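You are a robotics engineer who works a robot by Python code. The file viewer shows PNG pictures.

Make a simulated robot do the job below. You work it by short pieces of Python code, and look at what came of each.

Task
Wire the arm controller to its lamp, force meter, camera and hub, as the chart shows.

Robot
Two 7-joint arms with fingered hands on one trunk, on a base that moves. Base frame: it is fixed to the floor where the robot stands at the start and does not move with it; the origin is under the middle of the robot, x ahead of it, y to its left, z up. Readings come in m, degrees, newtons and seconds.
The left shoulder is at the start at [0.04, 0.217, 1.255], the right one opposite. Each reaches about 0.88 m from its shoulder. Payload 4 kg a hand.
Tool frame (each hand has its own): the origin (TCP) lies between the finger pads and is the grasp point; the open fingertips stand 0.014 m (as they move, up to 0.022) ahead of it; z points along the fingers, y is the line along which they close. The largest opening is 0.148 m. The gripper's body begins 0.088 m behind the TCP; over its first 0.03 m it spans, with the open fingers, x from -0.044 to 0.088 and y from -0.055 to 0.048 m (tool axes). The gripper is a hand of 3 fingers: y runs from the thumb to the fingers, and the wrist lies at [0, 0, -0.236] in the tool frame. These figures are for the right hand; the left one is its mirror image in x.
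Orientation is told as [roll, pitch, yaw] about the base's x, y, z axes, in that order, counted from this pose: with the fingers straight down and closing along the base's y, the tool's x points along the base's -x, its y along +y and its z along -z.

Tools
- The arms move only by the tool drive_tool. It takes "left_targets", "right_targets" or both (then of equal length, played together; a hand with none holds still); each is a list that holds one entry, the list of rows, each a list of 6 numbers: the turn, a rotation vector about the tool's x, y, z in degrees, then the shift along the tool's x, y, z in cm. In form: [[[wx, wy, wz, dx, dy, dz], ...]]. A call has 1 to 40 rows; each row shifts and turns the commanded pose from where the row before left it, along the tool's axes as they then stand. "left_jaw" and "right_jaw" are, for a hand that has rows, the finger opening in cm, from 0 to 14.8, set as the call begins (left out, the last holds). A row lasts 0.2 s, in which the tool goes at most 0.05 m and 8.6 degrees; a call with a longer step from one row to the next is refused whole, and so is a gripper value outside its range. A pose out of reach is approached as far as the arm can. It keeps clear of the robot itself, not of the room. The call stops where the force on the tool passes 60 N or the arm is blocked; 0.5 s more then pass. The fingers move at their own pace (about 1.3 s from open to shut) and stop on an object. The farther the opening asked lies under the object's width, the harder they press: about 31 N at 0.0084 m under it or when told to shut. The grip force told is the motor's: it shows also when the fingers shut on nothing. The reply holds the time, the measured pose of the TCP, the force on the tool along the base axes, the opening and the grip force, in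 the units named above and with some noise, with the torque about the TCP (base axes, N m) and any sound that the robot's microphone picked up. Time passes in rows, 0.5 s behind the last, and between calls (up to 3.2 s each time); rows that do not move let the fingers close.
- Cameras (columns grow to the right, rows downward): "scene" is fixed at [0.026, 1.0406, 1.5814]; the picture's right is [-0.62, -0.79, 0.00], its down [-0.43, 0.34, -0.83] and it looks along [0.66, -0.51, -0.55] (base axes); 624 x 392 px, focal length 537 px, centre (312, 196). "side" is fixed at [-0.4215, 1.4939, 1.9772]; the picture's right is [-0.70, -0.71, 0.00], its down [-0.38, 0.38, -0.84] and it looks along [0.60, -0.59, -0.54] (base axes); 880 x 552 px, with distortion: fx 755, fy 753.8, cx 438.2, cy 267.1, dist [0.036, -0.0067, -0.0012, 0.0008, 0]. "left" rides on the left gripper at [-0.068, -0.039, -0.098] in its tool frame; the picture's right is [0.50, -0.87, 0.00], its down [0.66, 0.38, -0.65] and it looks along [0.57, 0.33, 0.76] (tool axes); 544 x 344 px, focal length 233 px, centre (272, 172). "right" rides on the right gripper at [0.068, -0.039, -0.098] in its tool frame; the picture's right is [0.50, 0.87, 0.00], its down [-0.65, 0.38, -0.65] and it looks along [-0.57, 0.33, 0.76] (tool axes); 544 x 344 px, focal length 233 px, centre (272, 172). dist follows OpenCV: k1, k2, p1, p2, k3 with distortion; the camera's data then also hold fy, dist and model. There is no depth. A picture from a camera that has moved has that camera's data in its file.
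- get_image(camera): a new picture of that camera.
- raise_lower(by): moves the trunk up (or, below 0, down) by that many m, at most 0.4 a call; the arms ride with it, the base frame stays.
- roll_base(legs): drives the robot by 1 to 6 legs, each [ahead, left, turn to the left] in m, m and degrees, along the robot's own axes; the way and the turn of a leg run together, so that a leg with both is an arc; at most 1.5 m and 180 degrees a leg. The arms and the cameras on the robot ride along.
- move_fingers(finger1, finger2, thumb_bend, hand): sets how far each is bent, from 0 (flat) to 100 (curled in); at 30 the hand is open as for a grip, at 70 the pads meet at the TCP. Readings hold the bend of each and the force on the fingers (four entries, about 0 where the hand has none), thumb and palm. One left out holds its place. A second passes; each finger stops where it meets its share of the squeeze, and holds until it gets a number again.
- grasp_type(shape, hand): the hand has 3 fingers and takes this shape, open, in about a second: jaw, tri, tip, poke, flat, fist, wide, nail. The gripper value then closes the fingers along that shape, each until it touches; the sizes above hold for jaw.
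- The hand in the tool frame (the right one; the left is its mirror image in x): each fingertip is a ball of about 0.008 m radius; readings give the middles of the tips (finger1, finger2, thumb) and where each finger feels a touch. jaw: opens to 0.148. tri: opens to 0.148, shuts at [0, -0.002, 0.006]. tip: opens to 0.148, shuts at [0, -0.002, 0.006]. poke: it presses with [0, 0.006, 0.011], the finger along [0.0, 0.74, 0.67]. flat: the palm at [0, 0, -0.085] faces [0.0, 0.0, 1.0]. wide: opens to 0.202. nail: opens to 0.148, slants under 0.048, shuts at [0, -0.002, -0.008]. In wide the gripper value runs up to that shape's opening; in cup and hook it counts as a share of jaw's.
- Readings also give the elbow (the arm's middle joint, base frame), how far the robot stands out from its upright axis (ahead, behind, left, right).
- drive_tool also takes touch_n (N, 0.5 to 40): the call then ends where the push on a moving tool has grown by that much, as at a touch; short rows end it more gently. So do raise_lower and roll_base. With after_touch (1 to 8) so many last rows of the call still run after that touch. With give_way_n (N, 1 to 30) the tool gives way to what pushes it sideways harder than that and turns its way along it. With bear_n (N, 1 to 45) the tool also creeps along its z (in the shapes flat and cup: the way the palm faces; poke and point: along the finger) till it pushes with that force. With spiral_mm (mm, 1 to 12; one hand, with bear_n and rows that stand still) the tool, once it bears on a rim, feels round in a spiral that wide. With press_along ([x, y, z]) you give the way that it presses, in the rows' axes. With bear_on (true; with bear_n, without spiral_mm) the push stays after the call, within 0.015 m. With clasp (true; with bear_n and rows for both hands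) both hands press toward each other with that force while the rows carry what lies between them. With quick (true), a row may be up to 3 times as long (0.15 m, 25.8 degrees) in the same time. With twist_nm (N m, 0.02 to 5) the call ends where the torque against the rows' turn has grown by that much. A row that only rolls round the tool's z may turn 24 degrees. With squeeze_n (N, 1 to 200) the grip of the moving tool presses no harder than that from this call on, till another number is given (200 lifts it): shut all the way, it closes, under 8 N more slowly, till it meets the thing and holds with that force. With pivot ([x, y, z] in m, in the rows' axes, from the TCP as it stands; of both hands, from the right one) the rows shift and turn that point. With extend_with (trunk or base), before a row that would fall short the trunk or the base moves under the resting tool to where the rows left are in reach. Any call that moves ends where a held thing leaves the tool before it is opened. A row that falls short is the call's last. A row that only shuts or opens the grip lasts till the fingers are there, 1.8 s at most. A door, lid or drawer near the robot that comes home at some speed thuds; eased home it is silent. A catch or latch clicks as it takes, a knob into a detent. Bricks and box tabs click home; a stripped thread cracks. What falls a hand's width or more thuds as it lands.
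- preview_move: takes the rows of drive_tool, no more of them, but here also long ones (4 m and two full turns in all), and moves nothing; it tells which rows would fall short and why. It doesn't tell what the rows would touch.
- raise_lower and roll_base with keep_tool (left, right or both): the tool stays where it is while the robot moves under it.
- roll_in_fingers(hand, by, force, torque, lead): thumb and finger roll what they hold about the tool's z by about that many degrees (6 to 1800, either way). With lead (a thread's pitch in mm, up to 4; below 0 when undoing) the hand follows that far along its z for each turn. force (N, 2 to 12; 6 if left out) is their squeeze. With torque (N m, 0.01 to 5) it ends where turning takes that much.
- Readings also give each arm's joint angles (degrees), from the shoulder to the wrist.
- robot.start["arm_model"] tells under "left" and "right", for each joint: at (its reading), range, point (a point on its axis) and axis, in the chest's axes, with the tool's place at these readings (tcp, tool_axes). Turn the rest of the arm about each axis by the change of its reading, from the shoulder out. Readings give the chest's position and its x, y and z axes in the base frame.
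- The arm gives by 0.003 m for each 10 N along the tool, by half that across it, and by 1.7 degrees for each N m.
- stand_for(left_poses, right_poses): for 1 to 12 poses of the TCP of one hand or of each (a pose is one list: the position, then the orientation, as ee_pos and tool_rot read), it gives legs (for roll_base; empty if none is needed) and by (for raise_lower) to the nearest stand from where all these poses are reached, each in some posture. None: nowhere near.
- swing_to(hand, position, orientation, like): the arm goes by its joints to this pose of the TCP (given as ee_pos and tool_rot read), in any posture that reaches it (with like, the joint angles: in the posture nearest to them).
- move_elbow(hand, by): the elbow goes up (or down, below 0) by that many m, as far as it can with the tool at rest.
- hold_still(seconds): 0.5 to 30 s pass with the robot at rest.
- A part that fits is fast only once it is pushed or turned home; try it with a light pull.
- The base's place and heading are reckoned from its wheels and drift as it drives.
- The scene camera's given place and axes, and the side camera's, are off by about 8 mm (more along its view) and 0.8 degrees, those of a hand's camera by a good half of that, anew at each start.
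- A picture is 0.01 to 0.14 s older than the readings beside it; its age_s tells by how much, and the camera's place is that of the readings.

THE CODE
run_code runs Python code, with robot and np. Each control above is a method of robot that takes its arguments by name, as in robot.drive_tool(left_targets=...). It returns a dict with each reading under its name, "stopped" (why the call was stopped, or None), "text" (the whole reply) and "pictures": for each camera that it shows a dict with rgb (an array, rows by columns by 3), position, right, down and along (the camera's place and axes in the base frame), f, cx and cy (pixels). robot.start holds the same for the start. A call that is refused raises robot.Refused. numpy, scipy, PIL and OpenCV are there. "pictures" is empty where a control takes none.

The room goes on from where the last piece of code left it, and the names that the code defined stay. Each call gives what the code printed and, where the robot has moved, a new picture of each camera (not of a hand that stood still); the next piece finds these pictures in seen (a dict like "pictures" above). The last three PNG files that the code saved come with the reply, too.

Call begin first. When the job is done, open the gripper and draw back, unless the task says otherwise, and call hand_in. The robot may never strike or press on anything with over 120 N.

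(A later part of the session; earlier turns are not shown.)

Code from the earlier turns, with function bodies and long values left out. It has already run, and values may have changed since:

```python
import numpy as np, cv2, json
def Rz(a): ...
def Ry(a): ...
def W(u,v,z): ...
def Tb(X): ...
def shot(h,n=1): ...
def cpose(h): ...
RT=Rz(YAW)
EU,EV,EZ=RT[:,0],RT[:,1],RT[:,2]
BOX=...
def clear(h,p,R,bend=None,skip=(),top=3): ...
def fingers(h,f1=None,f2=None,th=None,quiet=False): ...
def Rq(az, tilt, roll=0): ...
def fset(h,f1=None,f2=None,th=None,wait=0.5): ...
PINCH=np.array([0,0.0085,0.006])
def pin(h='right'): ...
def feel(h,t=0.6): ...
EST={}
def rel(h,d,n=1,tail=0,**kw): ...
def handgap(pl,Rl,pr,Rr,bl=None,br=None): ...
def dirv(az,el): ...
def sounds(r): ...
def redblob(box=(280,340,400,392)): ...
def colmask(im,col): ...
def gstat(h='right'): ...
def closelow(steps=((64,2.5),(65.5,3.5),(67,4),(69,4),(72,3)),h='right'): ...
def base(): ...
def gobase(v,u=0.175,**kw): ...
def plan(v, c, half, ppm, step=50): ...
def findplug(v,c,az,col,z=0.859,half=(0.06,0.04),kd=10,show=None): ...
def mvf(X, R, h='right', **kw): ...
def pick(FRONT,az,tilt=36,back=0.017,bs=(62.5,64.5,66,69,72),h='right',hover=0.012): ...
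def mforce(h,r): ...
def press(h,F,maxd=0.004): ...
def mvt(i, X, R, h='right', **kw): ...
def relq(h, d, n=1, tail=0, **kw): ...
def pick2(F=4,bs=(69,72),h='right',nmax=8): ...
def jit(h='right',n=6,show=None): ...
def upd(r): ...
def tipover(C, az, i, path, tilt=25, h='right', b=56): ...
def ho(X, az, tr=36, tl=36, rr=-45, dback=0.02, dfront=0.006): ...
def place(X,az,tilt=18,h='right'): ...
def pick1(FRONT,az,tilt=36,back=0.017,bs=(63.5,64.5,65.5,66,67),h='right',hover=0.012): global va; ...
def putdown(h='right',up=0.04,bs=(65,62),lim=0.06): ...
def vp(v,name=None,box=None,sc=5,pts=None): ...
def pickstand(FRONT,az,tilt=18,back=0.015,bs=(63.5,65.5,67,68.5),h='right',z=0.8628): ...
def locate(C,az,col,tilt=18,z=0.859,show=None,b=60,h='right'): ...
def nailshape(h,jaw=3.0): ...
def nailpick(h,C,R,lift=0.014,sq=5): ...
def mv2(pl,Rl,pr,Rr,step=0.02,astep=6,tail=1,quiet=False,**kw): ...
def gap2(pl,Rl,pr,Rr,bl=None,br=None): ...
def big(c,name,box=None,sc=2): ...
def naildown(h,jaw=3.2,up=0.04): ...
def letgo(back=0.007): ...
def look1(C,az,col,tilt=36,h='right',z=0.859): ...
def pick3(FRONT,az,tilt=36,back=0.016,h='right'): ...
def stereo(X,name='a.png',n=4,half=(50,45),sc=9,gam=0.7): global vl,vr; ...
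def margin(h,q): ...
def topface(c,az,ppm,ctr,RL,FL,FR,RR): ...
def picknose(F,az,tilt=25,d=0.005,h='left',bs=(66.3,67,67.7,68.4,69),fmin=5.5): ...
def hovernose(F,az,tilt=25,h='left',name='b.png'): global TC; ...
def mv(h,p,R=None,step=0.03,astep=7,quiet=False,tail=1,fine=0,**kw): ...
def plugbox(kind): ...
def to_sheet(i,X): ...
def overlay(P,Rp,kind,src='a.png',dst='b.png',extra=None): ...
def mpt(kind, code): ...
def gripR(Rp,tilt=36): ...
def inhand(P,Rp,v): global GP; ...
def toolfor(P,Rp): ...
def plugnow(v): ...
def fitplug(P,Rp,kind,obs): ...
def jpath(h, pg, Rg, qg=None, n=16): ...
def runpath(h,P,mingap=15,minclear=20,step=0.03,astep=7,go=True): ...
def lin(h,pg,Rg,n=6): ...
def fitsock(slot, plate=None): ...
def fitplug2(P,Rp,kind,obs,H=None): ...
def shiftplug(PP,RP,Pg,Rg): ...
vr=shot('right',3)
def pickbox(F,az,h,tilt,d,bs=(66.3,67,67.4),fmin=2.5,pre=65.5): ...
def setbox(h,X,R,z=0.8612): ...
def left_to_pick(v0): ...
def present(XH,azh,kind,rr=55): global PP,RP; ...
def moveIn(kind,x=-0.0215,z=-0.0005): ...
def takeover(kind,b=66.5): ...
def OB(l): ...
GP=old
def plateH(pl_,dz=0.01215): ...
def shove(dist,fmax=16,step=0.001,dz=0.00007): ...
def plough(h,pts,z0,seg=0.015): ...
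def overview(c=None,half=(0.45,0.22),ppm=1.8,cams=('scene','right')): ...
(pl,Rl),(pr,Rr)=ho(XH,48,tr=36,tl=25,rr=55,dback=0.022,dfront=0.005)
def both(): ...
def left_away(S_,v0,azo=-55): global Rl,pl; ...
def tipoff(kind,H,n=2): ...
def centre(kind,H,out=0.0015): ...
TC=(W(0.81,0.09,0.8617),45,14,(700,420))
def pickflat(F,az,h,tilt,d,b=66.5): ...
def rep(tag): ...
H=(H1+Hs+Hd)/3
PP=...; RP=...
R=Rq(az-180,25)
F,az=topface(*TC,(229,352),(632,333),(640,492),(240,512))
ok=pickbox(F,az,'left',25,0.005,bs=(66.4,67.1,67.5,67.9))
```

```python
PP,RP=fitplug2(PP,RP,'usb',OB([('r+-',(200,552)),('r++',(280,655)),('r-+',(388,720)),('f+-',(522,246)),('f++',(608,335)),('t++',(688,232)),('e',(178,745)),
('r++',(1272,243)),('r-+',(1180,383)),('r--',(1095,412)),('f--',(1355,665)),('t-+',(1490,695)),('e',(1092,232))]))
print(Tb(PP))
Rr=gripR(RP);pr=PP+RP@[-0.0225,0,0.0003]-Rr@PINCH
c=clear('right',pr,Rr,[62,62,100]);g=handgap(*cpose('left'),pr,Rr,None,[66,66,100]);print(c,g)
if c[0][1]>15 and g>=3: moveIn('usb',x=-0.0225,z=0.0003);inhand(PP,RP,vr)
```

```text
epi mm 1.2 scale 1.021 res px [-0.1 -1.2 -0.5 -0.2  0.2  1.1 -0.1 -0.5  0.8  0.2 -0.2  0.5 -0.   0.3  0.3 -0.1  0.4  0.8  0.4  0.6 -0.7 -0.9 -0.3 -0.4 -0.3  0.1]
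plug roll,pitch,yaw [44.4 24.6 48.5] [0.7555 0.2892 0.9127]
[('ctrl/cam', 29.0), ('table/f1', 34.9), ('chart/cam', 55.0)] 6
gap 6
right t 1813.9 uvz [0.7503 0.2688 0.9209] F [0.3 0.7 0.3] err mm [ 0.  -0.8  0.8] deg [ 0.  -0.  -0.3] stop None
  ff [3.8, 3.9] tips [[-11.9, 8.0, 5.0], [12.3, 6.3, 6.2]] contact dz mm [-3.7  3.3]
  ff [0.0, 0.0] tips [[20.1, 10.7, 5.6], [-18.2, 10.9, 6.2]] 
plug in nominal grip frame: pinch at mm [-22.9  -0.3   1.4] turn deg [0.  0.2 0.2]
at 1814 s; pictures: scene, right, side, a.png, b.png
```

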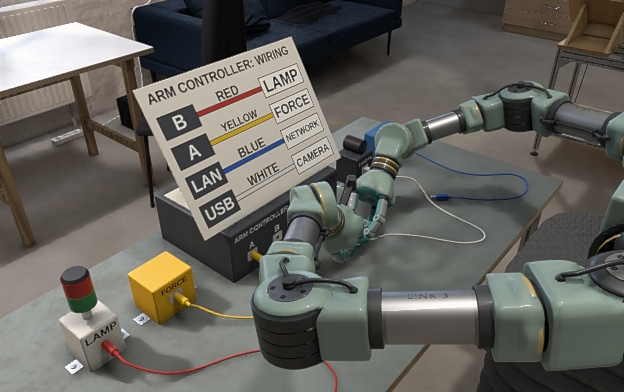

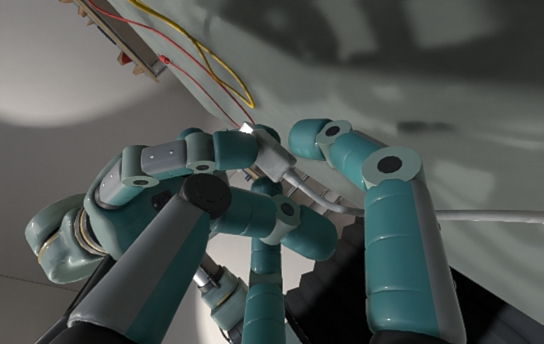

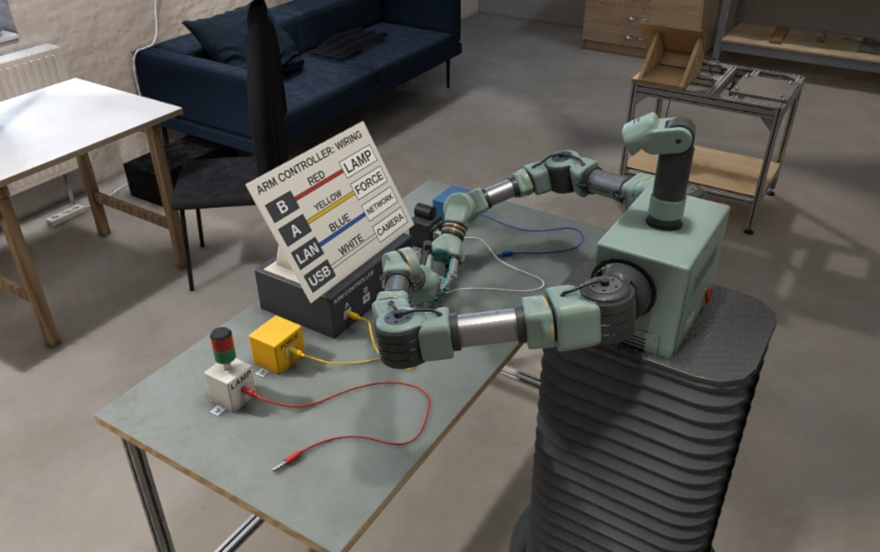

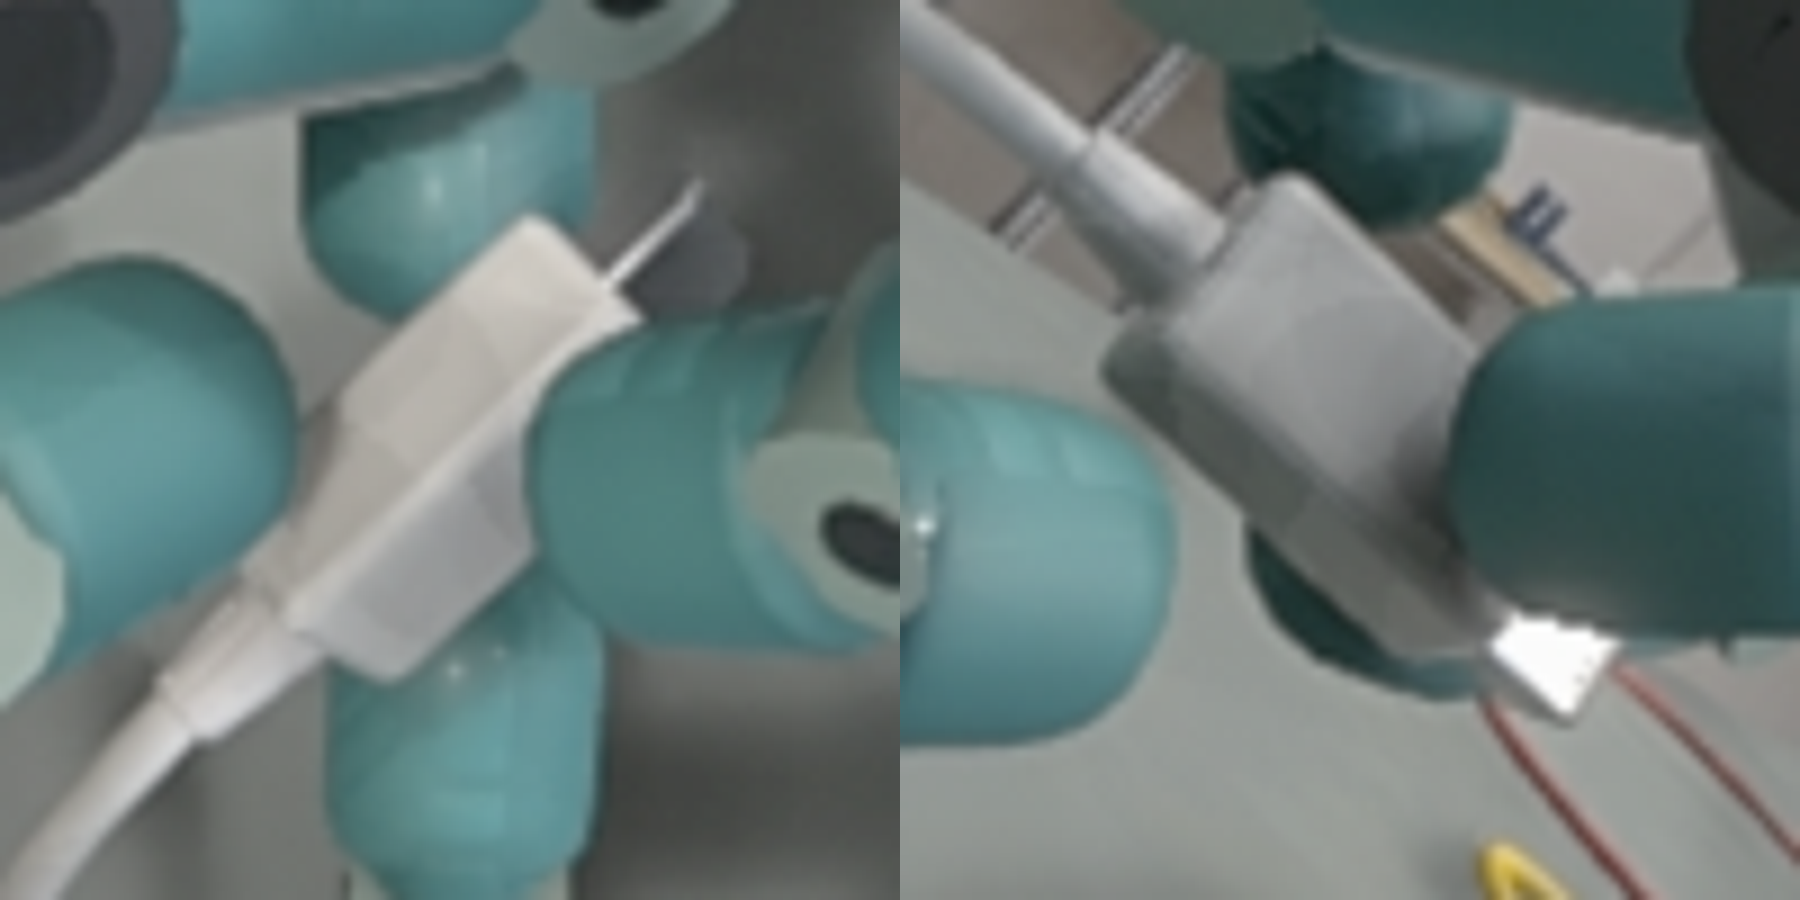

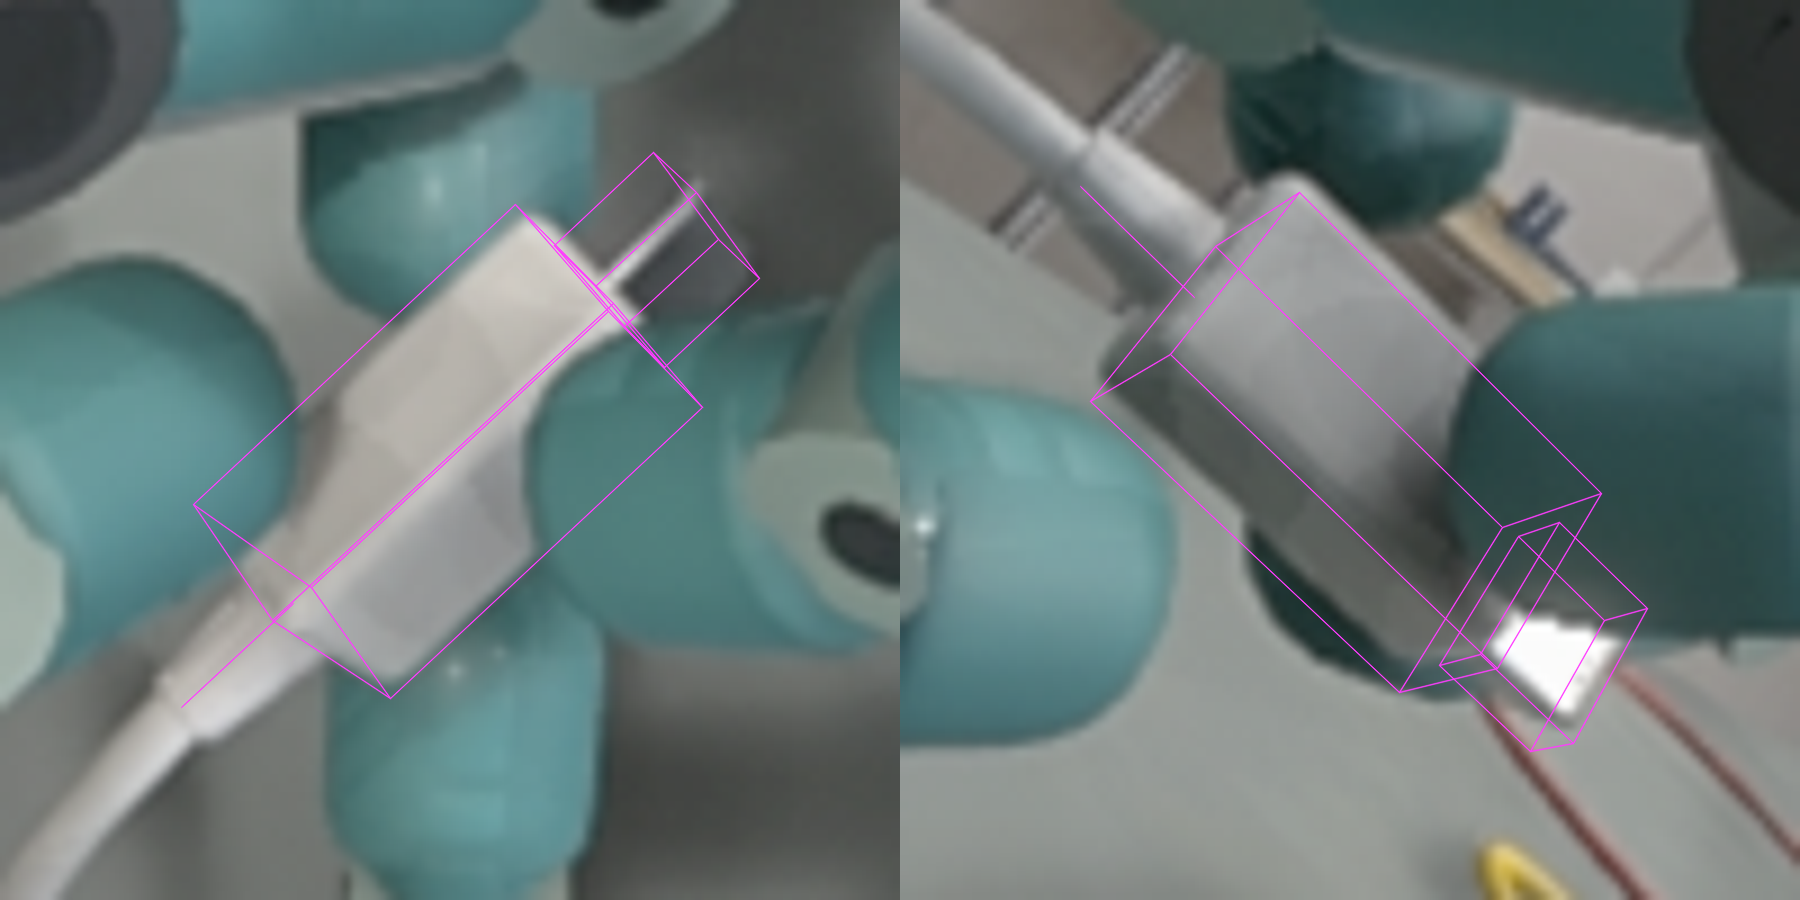

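```python
rel('right',RP@[-0.0005,0.0008,0.0],2,tail=2)
print(takeover('usb',66.5));overlay(PP,RP,'usb')
```

```text
ff [0.0, 0.0] tips [[16.1, 9.5, 5.6], [-17.0, 9.7, 4.8]] 
L [4.1, 3.5]  ff [4.9, 4.5] tips [[14.6, 7.0, 6.0], [-14.2, 6.4, 5.0]] contact dz mm [ 5.8 -5.7]
L [4.1, 3.3]  ff [4.9, 4.4] tips [[13.6, 8.2, 5.6], [-14.2, 6.4, 5.0]] contact dz mm [ 5.1 -5.2]
  ff [4.9, 4.9] tips [[13.8, 6.4, 5.8], [-14.4, 6.8, 3.6]] contact dz mm [ 4.5 -5. ]
  ff [5.0, 4.9] tips [[13.8, 6.4, 5.8], [-14.4, 6.8, 3.6]] contact dz mm [ 4.9 -5.8]
True
at 1821 s; pictures: scene, side, a.png, b.png
```

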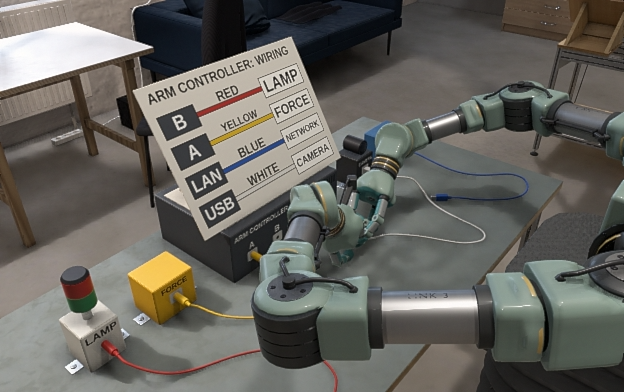

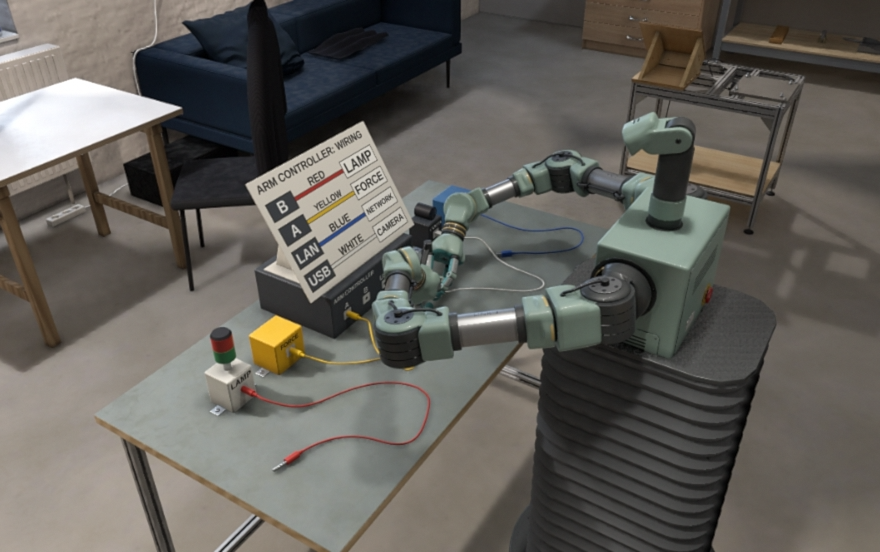

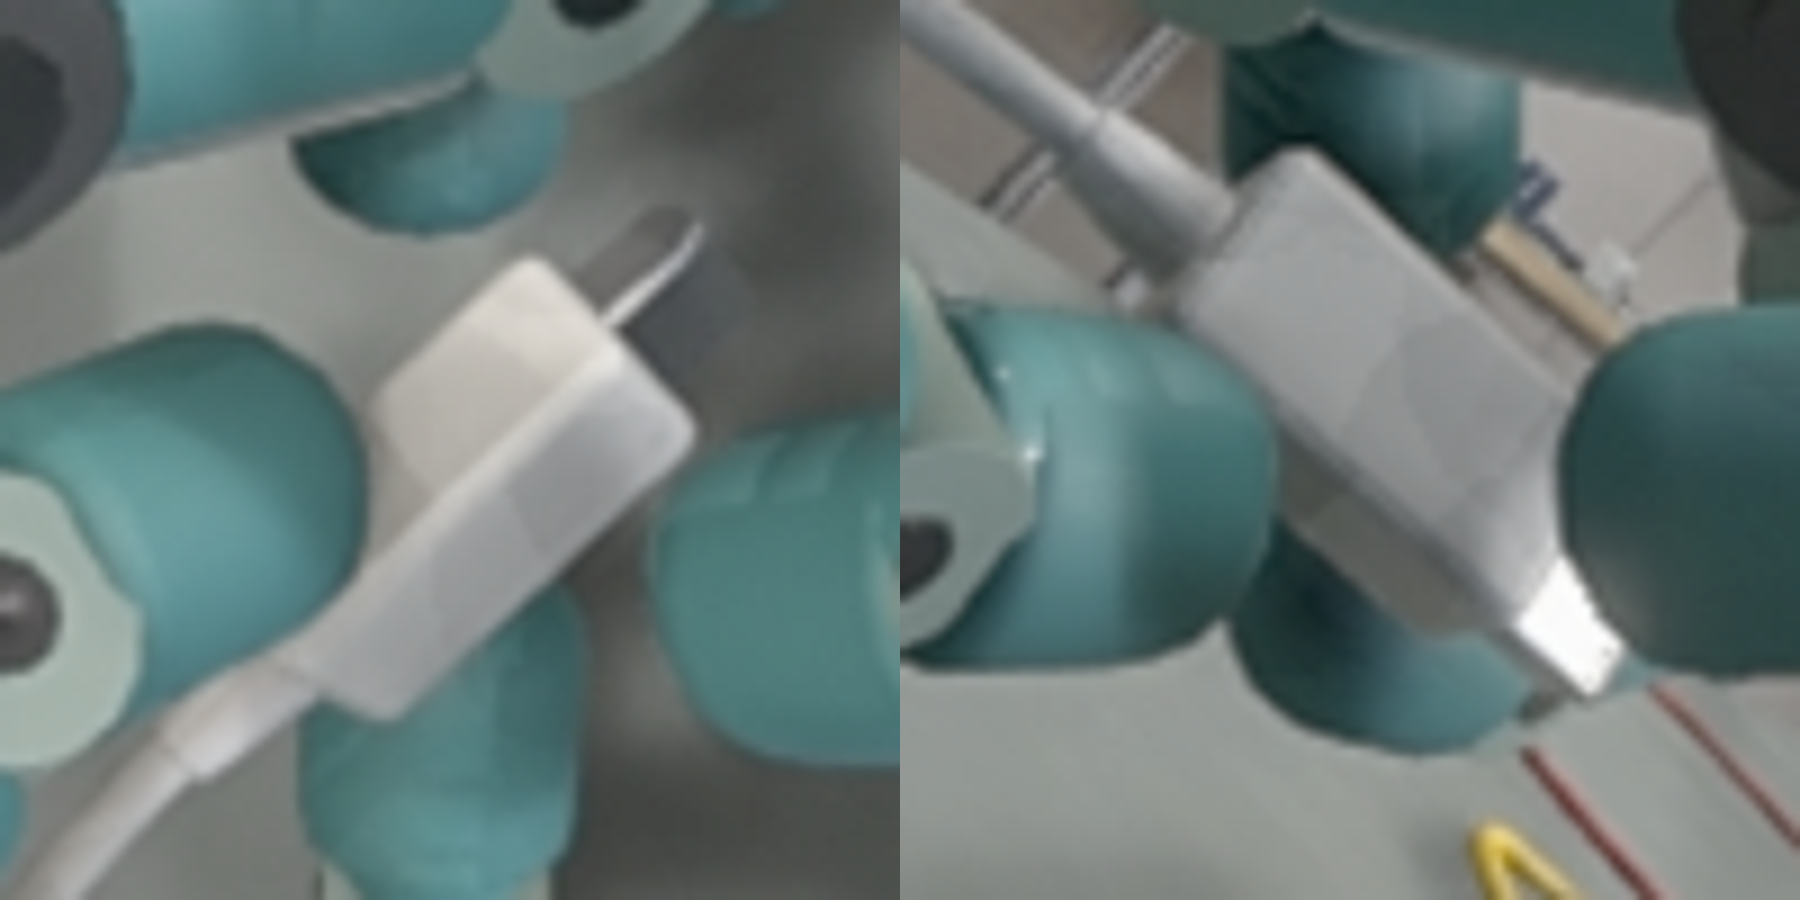

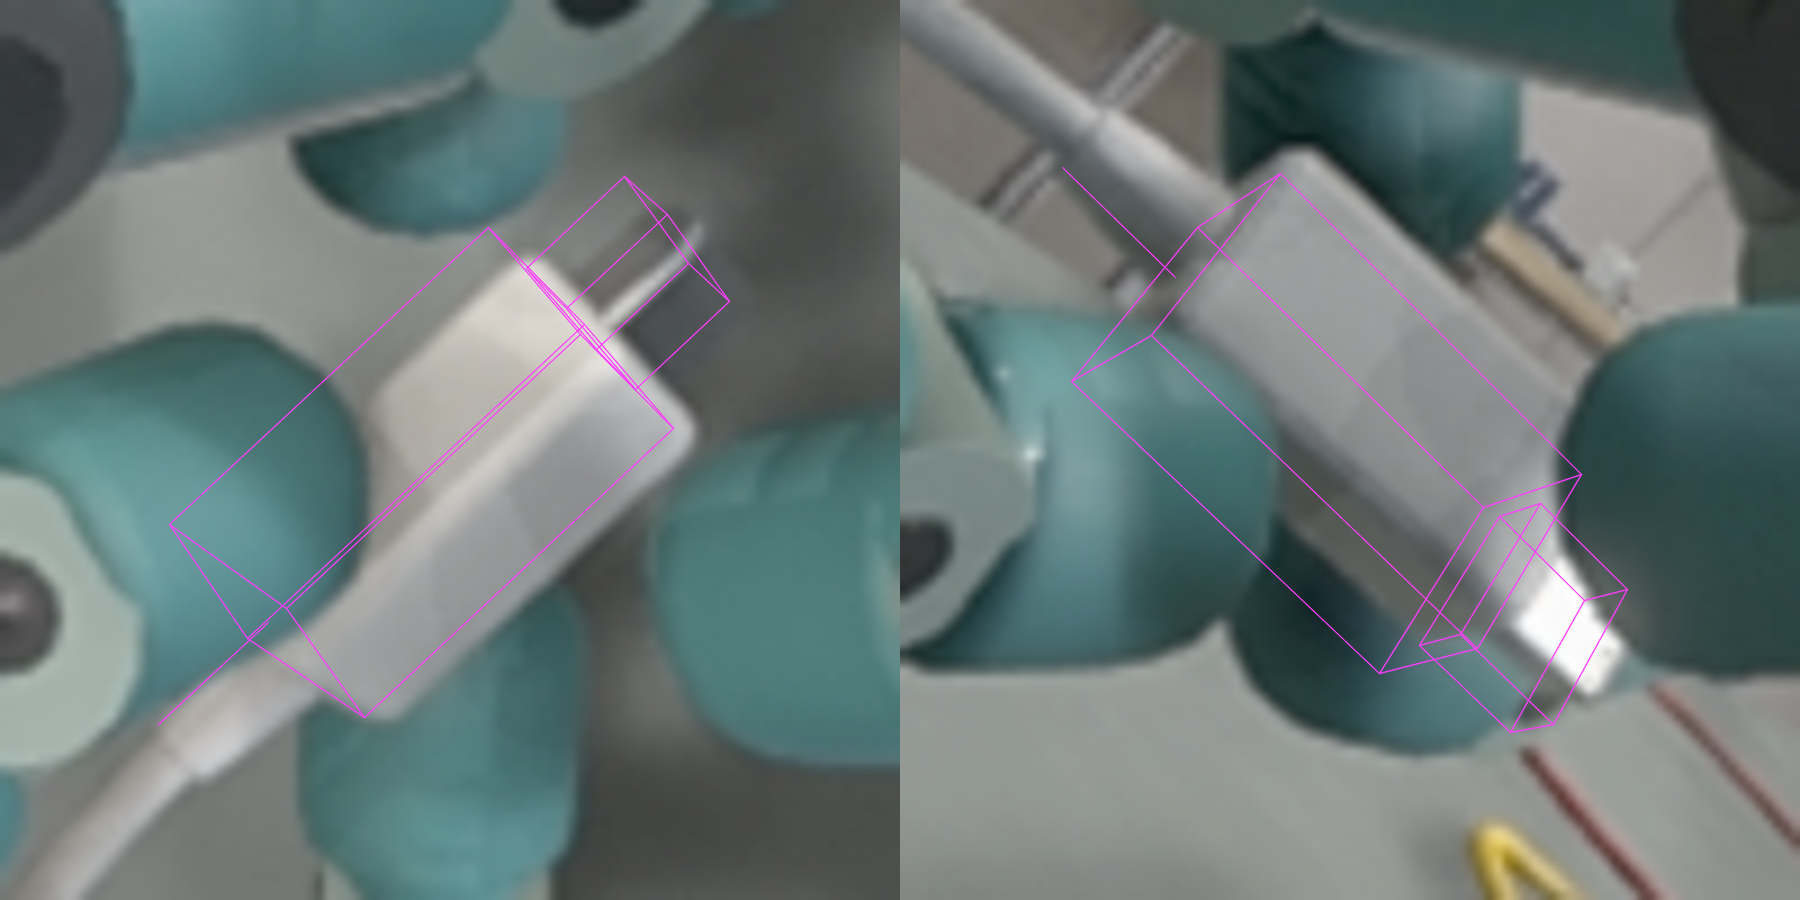

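```python
PP,RP=fitplug2(PP,RP,'usb',OB([('r++',(293,658)),('r-+',(390,726)),('f+-',(532,252)),('f++',(618,350)),('f-+',(700,432)),('t++',(695,240)),('t+-',(662,208)),('e',(180,755)),
('r++',(1305,138)),('r-+',(1180,298)),('f--',(1438,645)),('t-+',(1592,697)),('e',(1085,132))]))
inhand(PP,RP,vr)
print('tips in plug frame',[(RP.T@(vr['tool'][0]+vr['tool'][1]@t-PP)*1000).round(1) for t in vr['tips'][:2]])
S=W(0.891,0.273,0.896)
ok=left_away(S,0.25,-58)
if ok: ok=runpath('right',lin('right',*toolfor(W(0.80,0.28,0.895),RT@Rz(20)),n=10),step=0.008,astep=3);gstat()
if ok:
    p,R=toolfor(W(0.80,0.28,0.87),RT@Rz(20));p[2]+=0.867-(p+R@PINCH)[2]
    ok=runpath('right',lin('right',p,R),step=0.005,minclear=5);gstat();print(Tb(pin('right')[0]))
    vp(shot('right',2),'pick.png')
```

```text
epi mm 1.2 scale 1.020 res px [-1.4  0.8  0.2  0.6 -0.4 -1.   1.  -0.3  1.   1.   0.4  0.3 -0.3 -0.4 -0.2 -0.6  0.8  0.7  0.3  1.2 -1.2 -0.3 -0.5 -1.5  0.2  0.2]
plug roll,pitch,yaw [47.5 24.4 48.3] plug in nominal grip frame: pinch at mm [-23.3  -1.2  -1.3] turn deg [ 2.7 -0.9  0.9]
tips in plug frame [array([-21.9, -14.9,   0.7]), array([-23.1,  13.3,   1. ])]
  ff [4.9, 4.8] tips [[13.8, 6.4, 5.8], [-14.4, 6.8, 3.6]] contact dz mm [ 4.3 -5.5]
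gap 98 clear ('table/f2', 113.8) 12 rows; every row is in reach
at [0.6902 0.5319 1.0509] err [0.2 1.9 0.9] [92.4, 71.2, -83.5, 100.7, -79.2, 84.7, -136.7]
goal joints [ 57.  75. -52. 118. -91.  56.  83.] 0.0
gap 216 clear ('table/f1', 153.6) 48 rows; every row is in reach
at [0.6991 0.4892 1.0298] err [-0.9 -0.8 -0.2] [82.8, 77.6, -84.3, 119.5, -83.6, 44.4, 83.3]
left bend [61.0, 61.0, 45.0] ff [0.1, 0.1, 0.0, 0.0, 0.1, 0.0] gf 0.1 tips [[-21.2, 12.4, 4.4], [22.0, 13.4, 6.1], [0.0, -53.9, 6.0]] F [-0.   0.1 -0.1]
left bend [45.0, 100.0, 40.0] ff [0.1, 0.0, 0.0, 0.0, 0.0, 0.0] gf 0.1 tips [[-46.7, 27.2, 6.0], [-17.9, -10.6, -44.6], [-0.2, -41.1, -0.8]] F [ 0.3 -0.1  0.2]
  ff [4.8, 4.8] tips [[13.8, 6.4, 5.8], [-14.4, 6.8, 3.6]] contact dz mm [ 4.2 -5.4]
gap 173 clear ('ctrl/cam', 33.1) 30 rows; every row is in reach
at [0.7799 0.2726 0.9034] err [-1.7  0.1 -0.1] [108.9, 3.6, -132.4, 103.4, -140.1, 53.4, 86.9]
  ff [4.9, 4.9] tips [[13.8, 6.4, 5.8], [-14.4, 6.8, 3.6]] contact dz mm [ 0.2 -0.8]
gap 173 clear ('table/f2', 8.4) 6 rows; every row is in reach
at [0.7819 0.2731 0.8769] err [0.3 0.6 0.1] [105.0, 3.2, -133.0, 101.3, -143.9, 53.9, 88.0]
  ff [4.8, 4.8] tips [[13.8, 6.4, 5.8], [-14.4, 6.8, 3.6]] contact dz mm [-0.3 -0.9]
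[0.7796 0.2712 0.867 ]
at 1852 s; pictures: scene, right, left, side, pick.png
```

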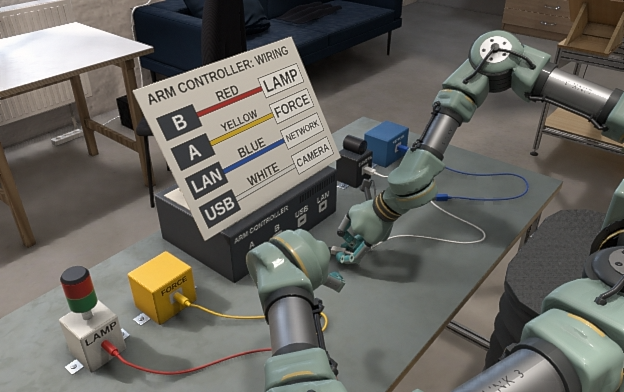

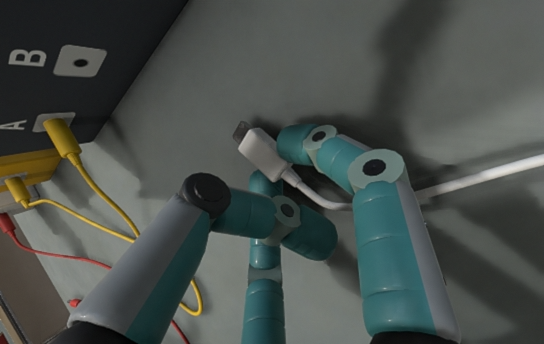

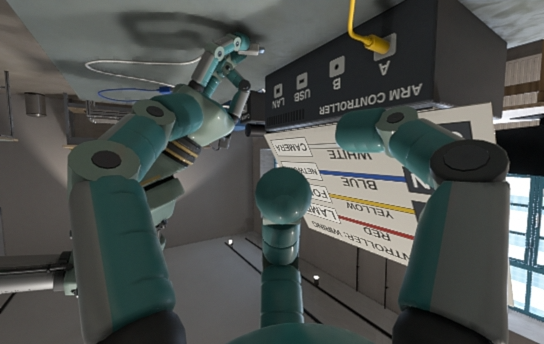

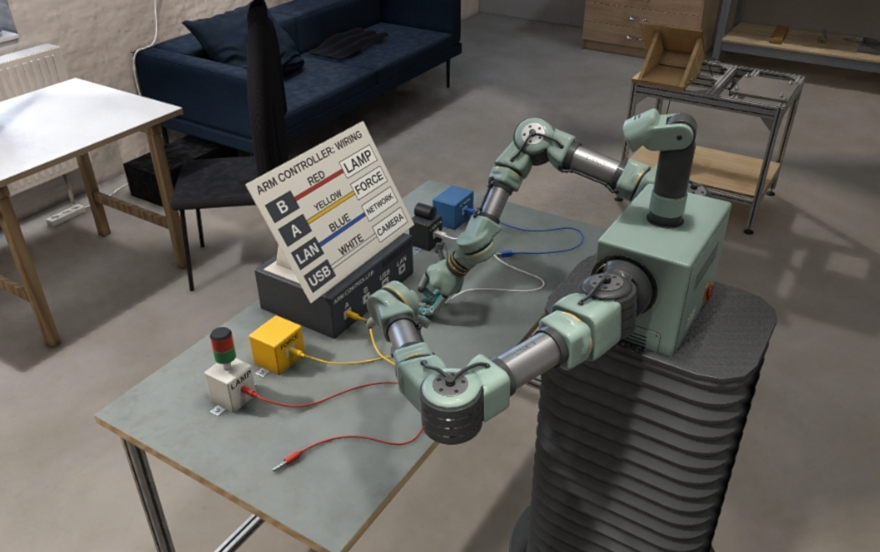

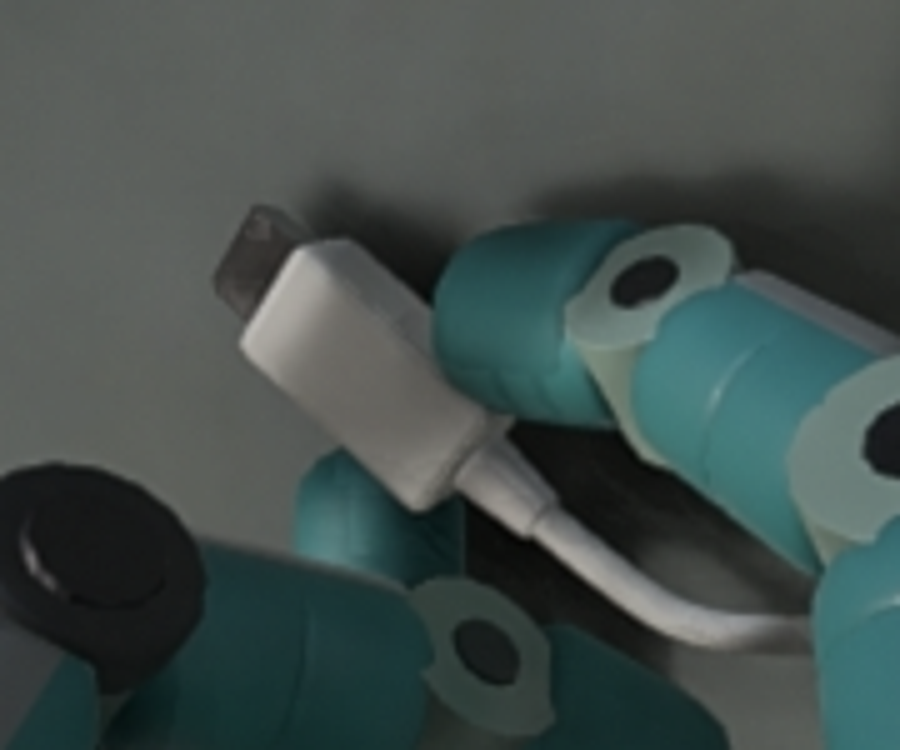

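```python
r=fingers('right',69,69,quiet=True);rep('69')
for i in range(2): feel('right',0.6);rep('hold')
vp(shot('right',2),'pick.png')
```

```text
69 [65.0, 64.0, 99.0] 11.3  ff [11.1, 11.1] tips [[13.4, 5.8, 11.4], [-15.4, 5.9, 9.5]] contact dz mm [ 2.  -0.7]
hold [65.0, 64.0, 100.0] 11.3  ff [11.1, 11.2] tips [[13.1, 5.2, 10.6], [-15.4, 5.9, 9.5]] contact dz mm [0.6 0.1]
hold [65.0, 64.0, 100.0] 11.5  ff [11.1, 11.1] tips [[13.1, 5.2, 10.6], [-15.4, 5.9, 9.5]] contact dz mm [ 0.5 -0.1]
at 1854 s; pictures: scene, right, side, pick.png
```

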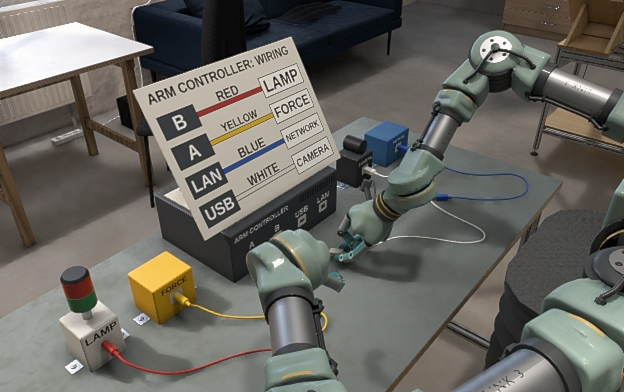

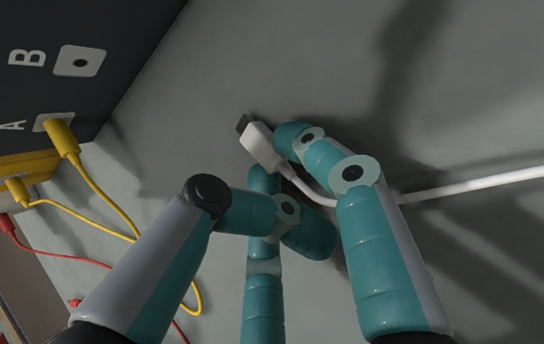

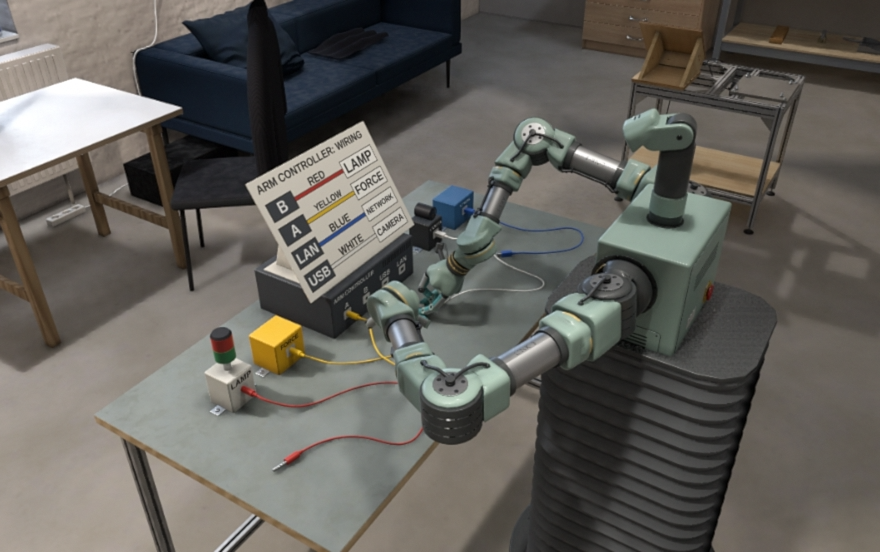

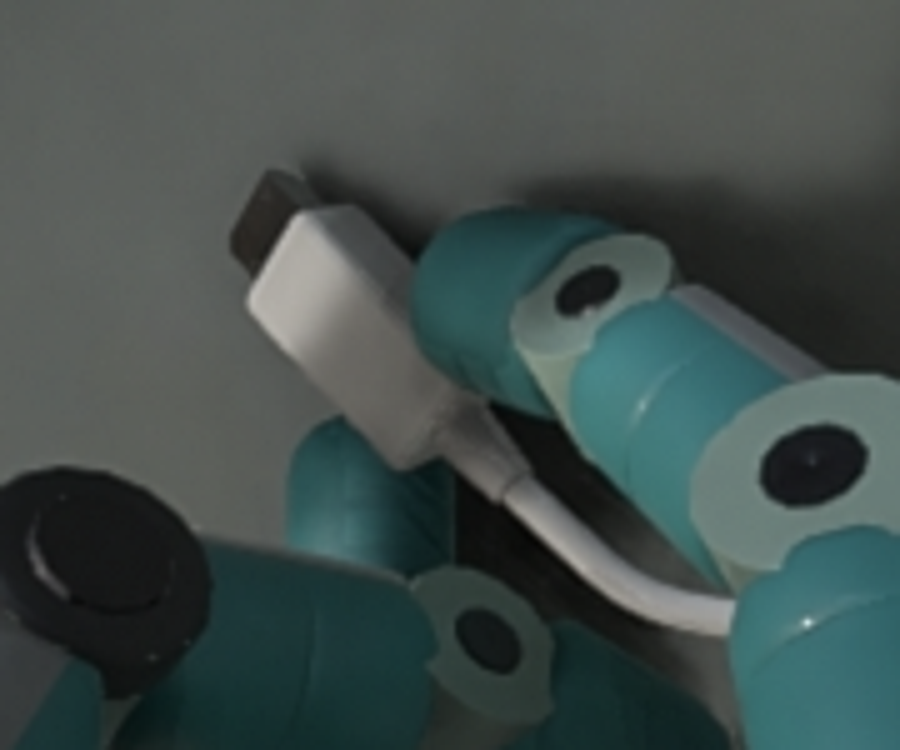

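```python
GP=(GP[0]+np.array([0,-0.001,0.006]),GP[1]@Ry(4))
relq('right',[0,0,0.015],6,tail=1);gstat()
ok=runpath('right',lin('right',*toolfor(W(0.835,0.273,0.896),RT),n=8),step=0.008,astep=3,minclear=10);gstat()
if ok: ok=runpath('right',lin('right',*toolfor(S-EU*0.032,RT)),step=0.006,minclear=10);gstat()
if ok: ok=runpath('left',lin('left',pl,Rl))
if ok:
    stereo(S-EU*0.022,half=(50,45),sc=9,gam=0.7);overlay(*plugnow(vr),'usb',extra=[S])
```

```text
ff [11.1, 11.1] tips [[13.1, 5.2, 10.6], [-15.4, 5.9, 9.5]] contact dz mm [ 0.3 -0.1]
gap 141 clear ('table/f2', 23.5) 8 rows; every row is in reach
at [0.81   0.2716 0.9061] err [-0.  -0.9 -1. ] [107.3, -3.5, -132.0, 94.4, -137.9, 66.6, 96.2]
  ff [11.2, 11.2] tips [[13.1, 5.2, 10.6], [-15.4, 5.9, 9.5]] contact dz mm [1.1 0.1]
gap 142 clear ('table/f2', 35.9) 6 rows; every row is in reach
at [0.8346 0.2733 0.9082] err [0.5 0.8 1.1] [105.9, -3.6, -131.6, 88.6, -135.1, 64.3, 91.5]
  ff [11.2, 11.1] tips [[13.1, 5.2, 10.6], [-15.4, 5.9, 9.5]] contact dz mm [-0.6 -0.4]
gap 23 clear ('plugA/th', 23.2) 6 rows; every row is in reach
at [0.807  0.3711 0.9676] err [0.6 0.1 1.5] [78.8, 51.6, -86.8, 102.5, -98.6, 37.6, 98.8]
at 1862 s; pictures: scene, right, left, side, a.png, b.png
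```

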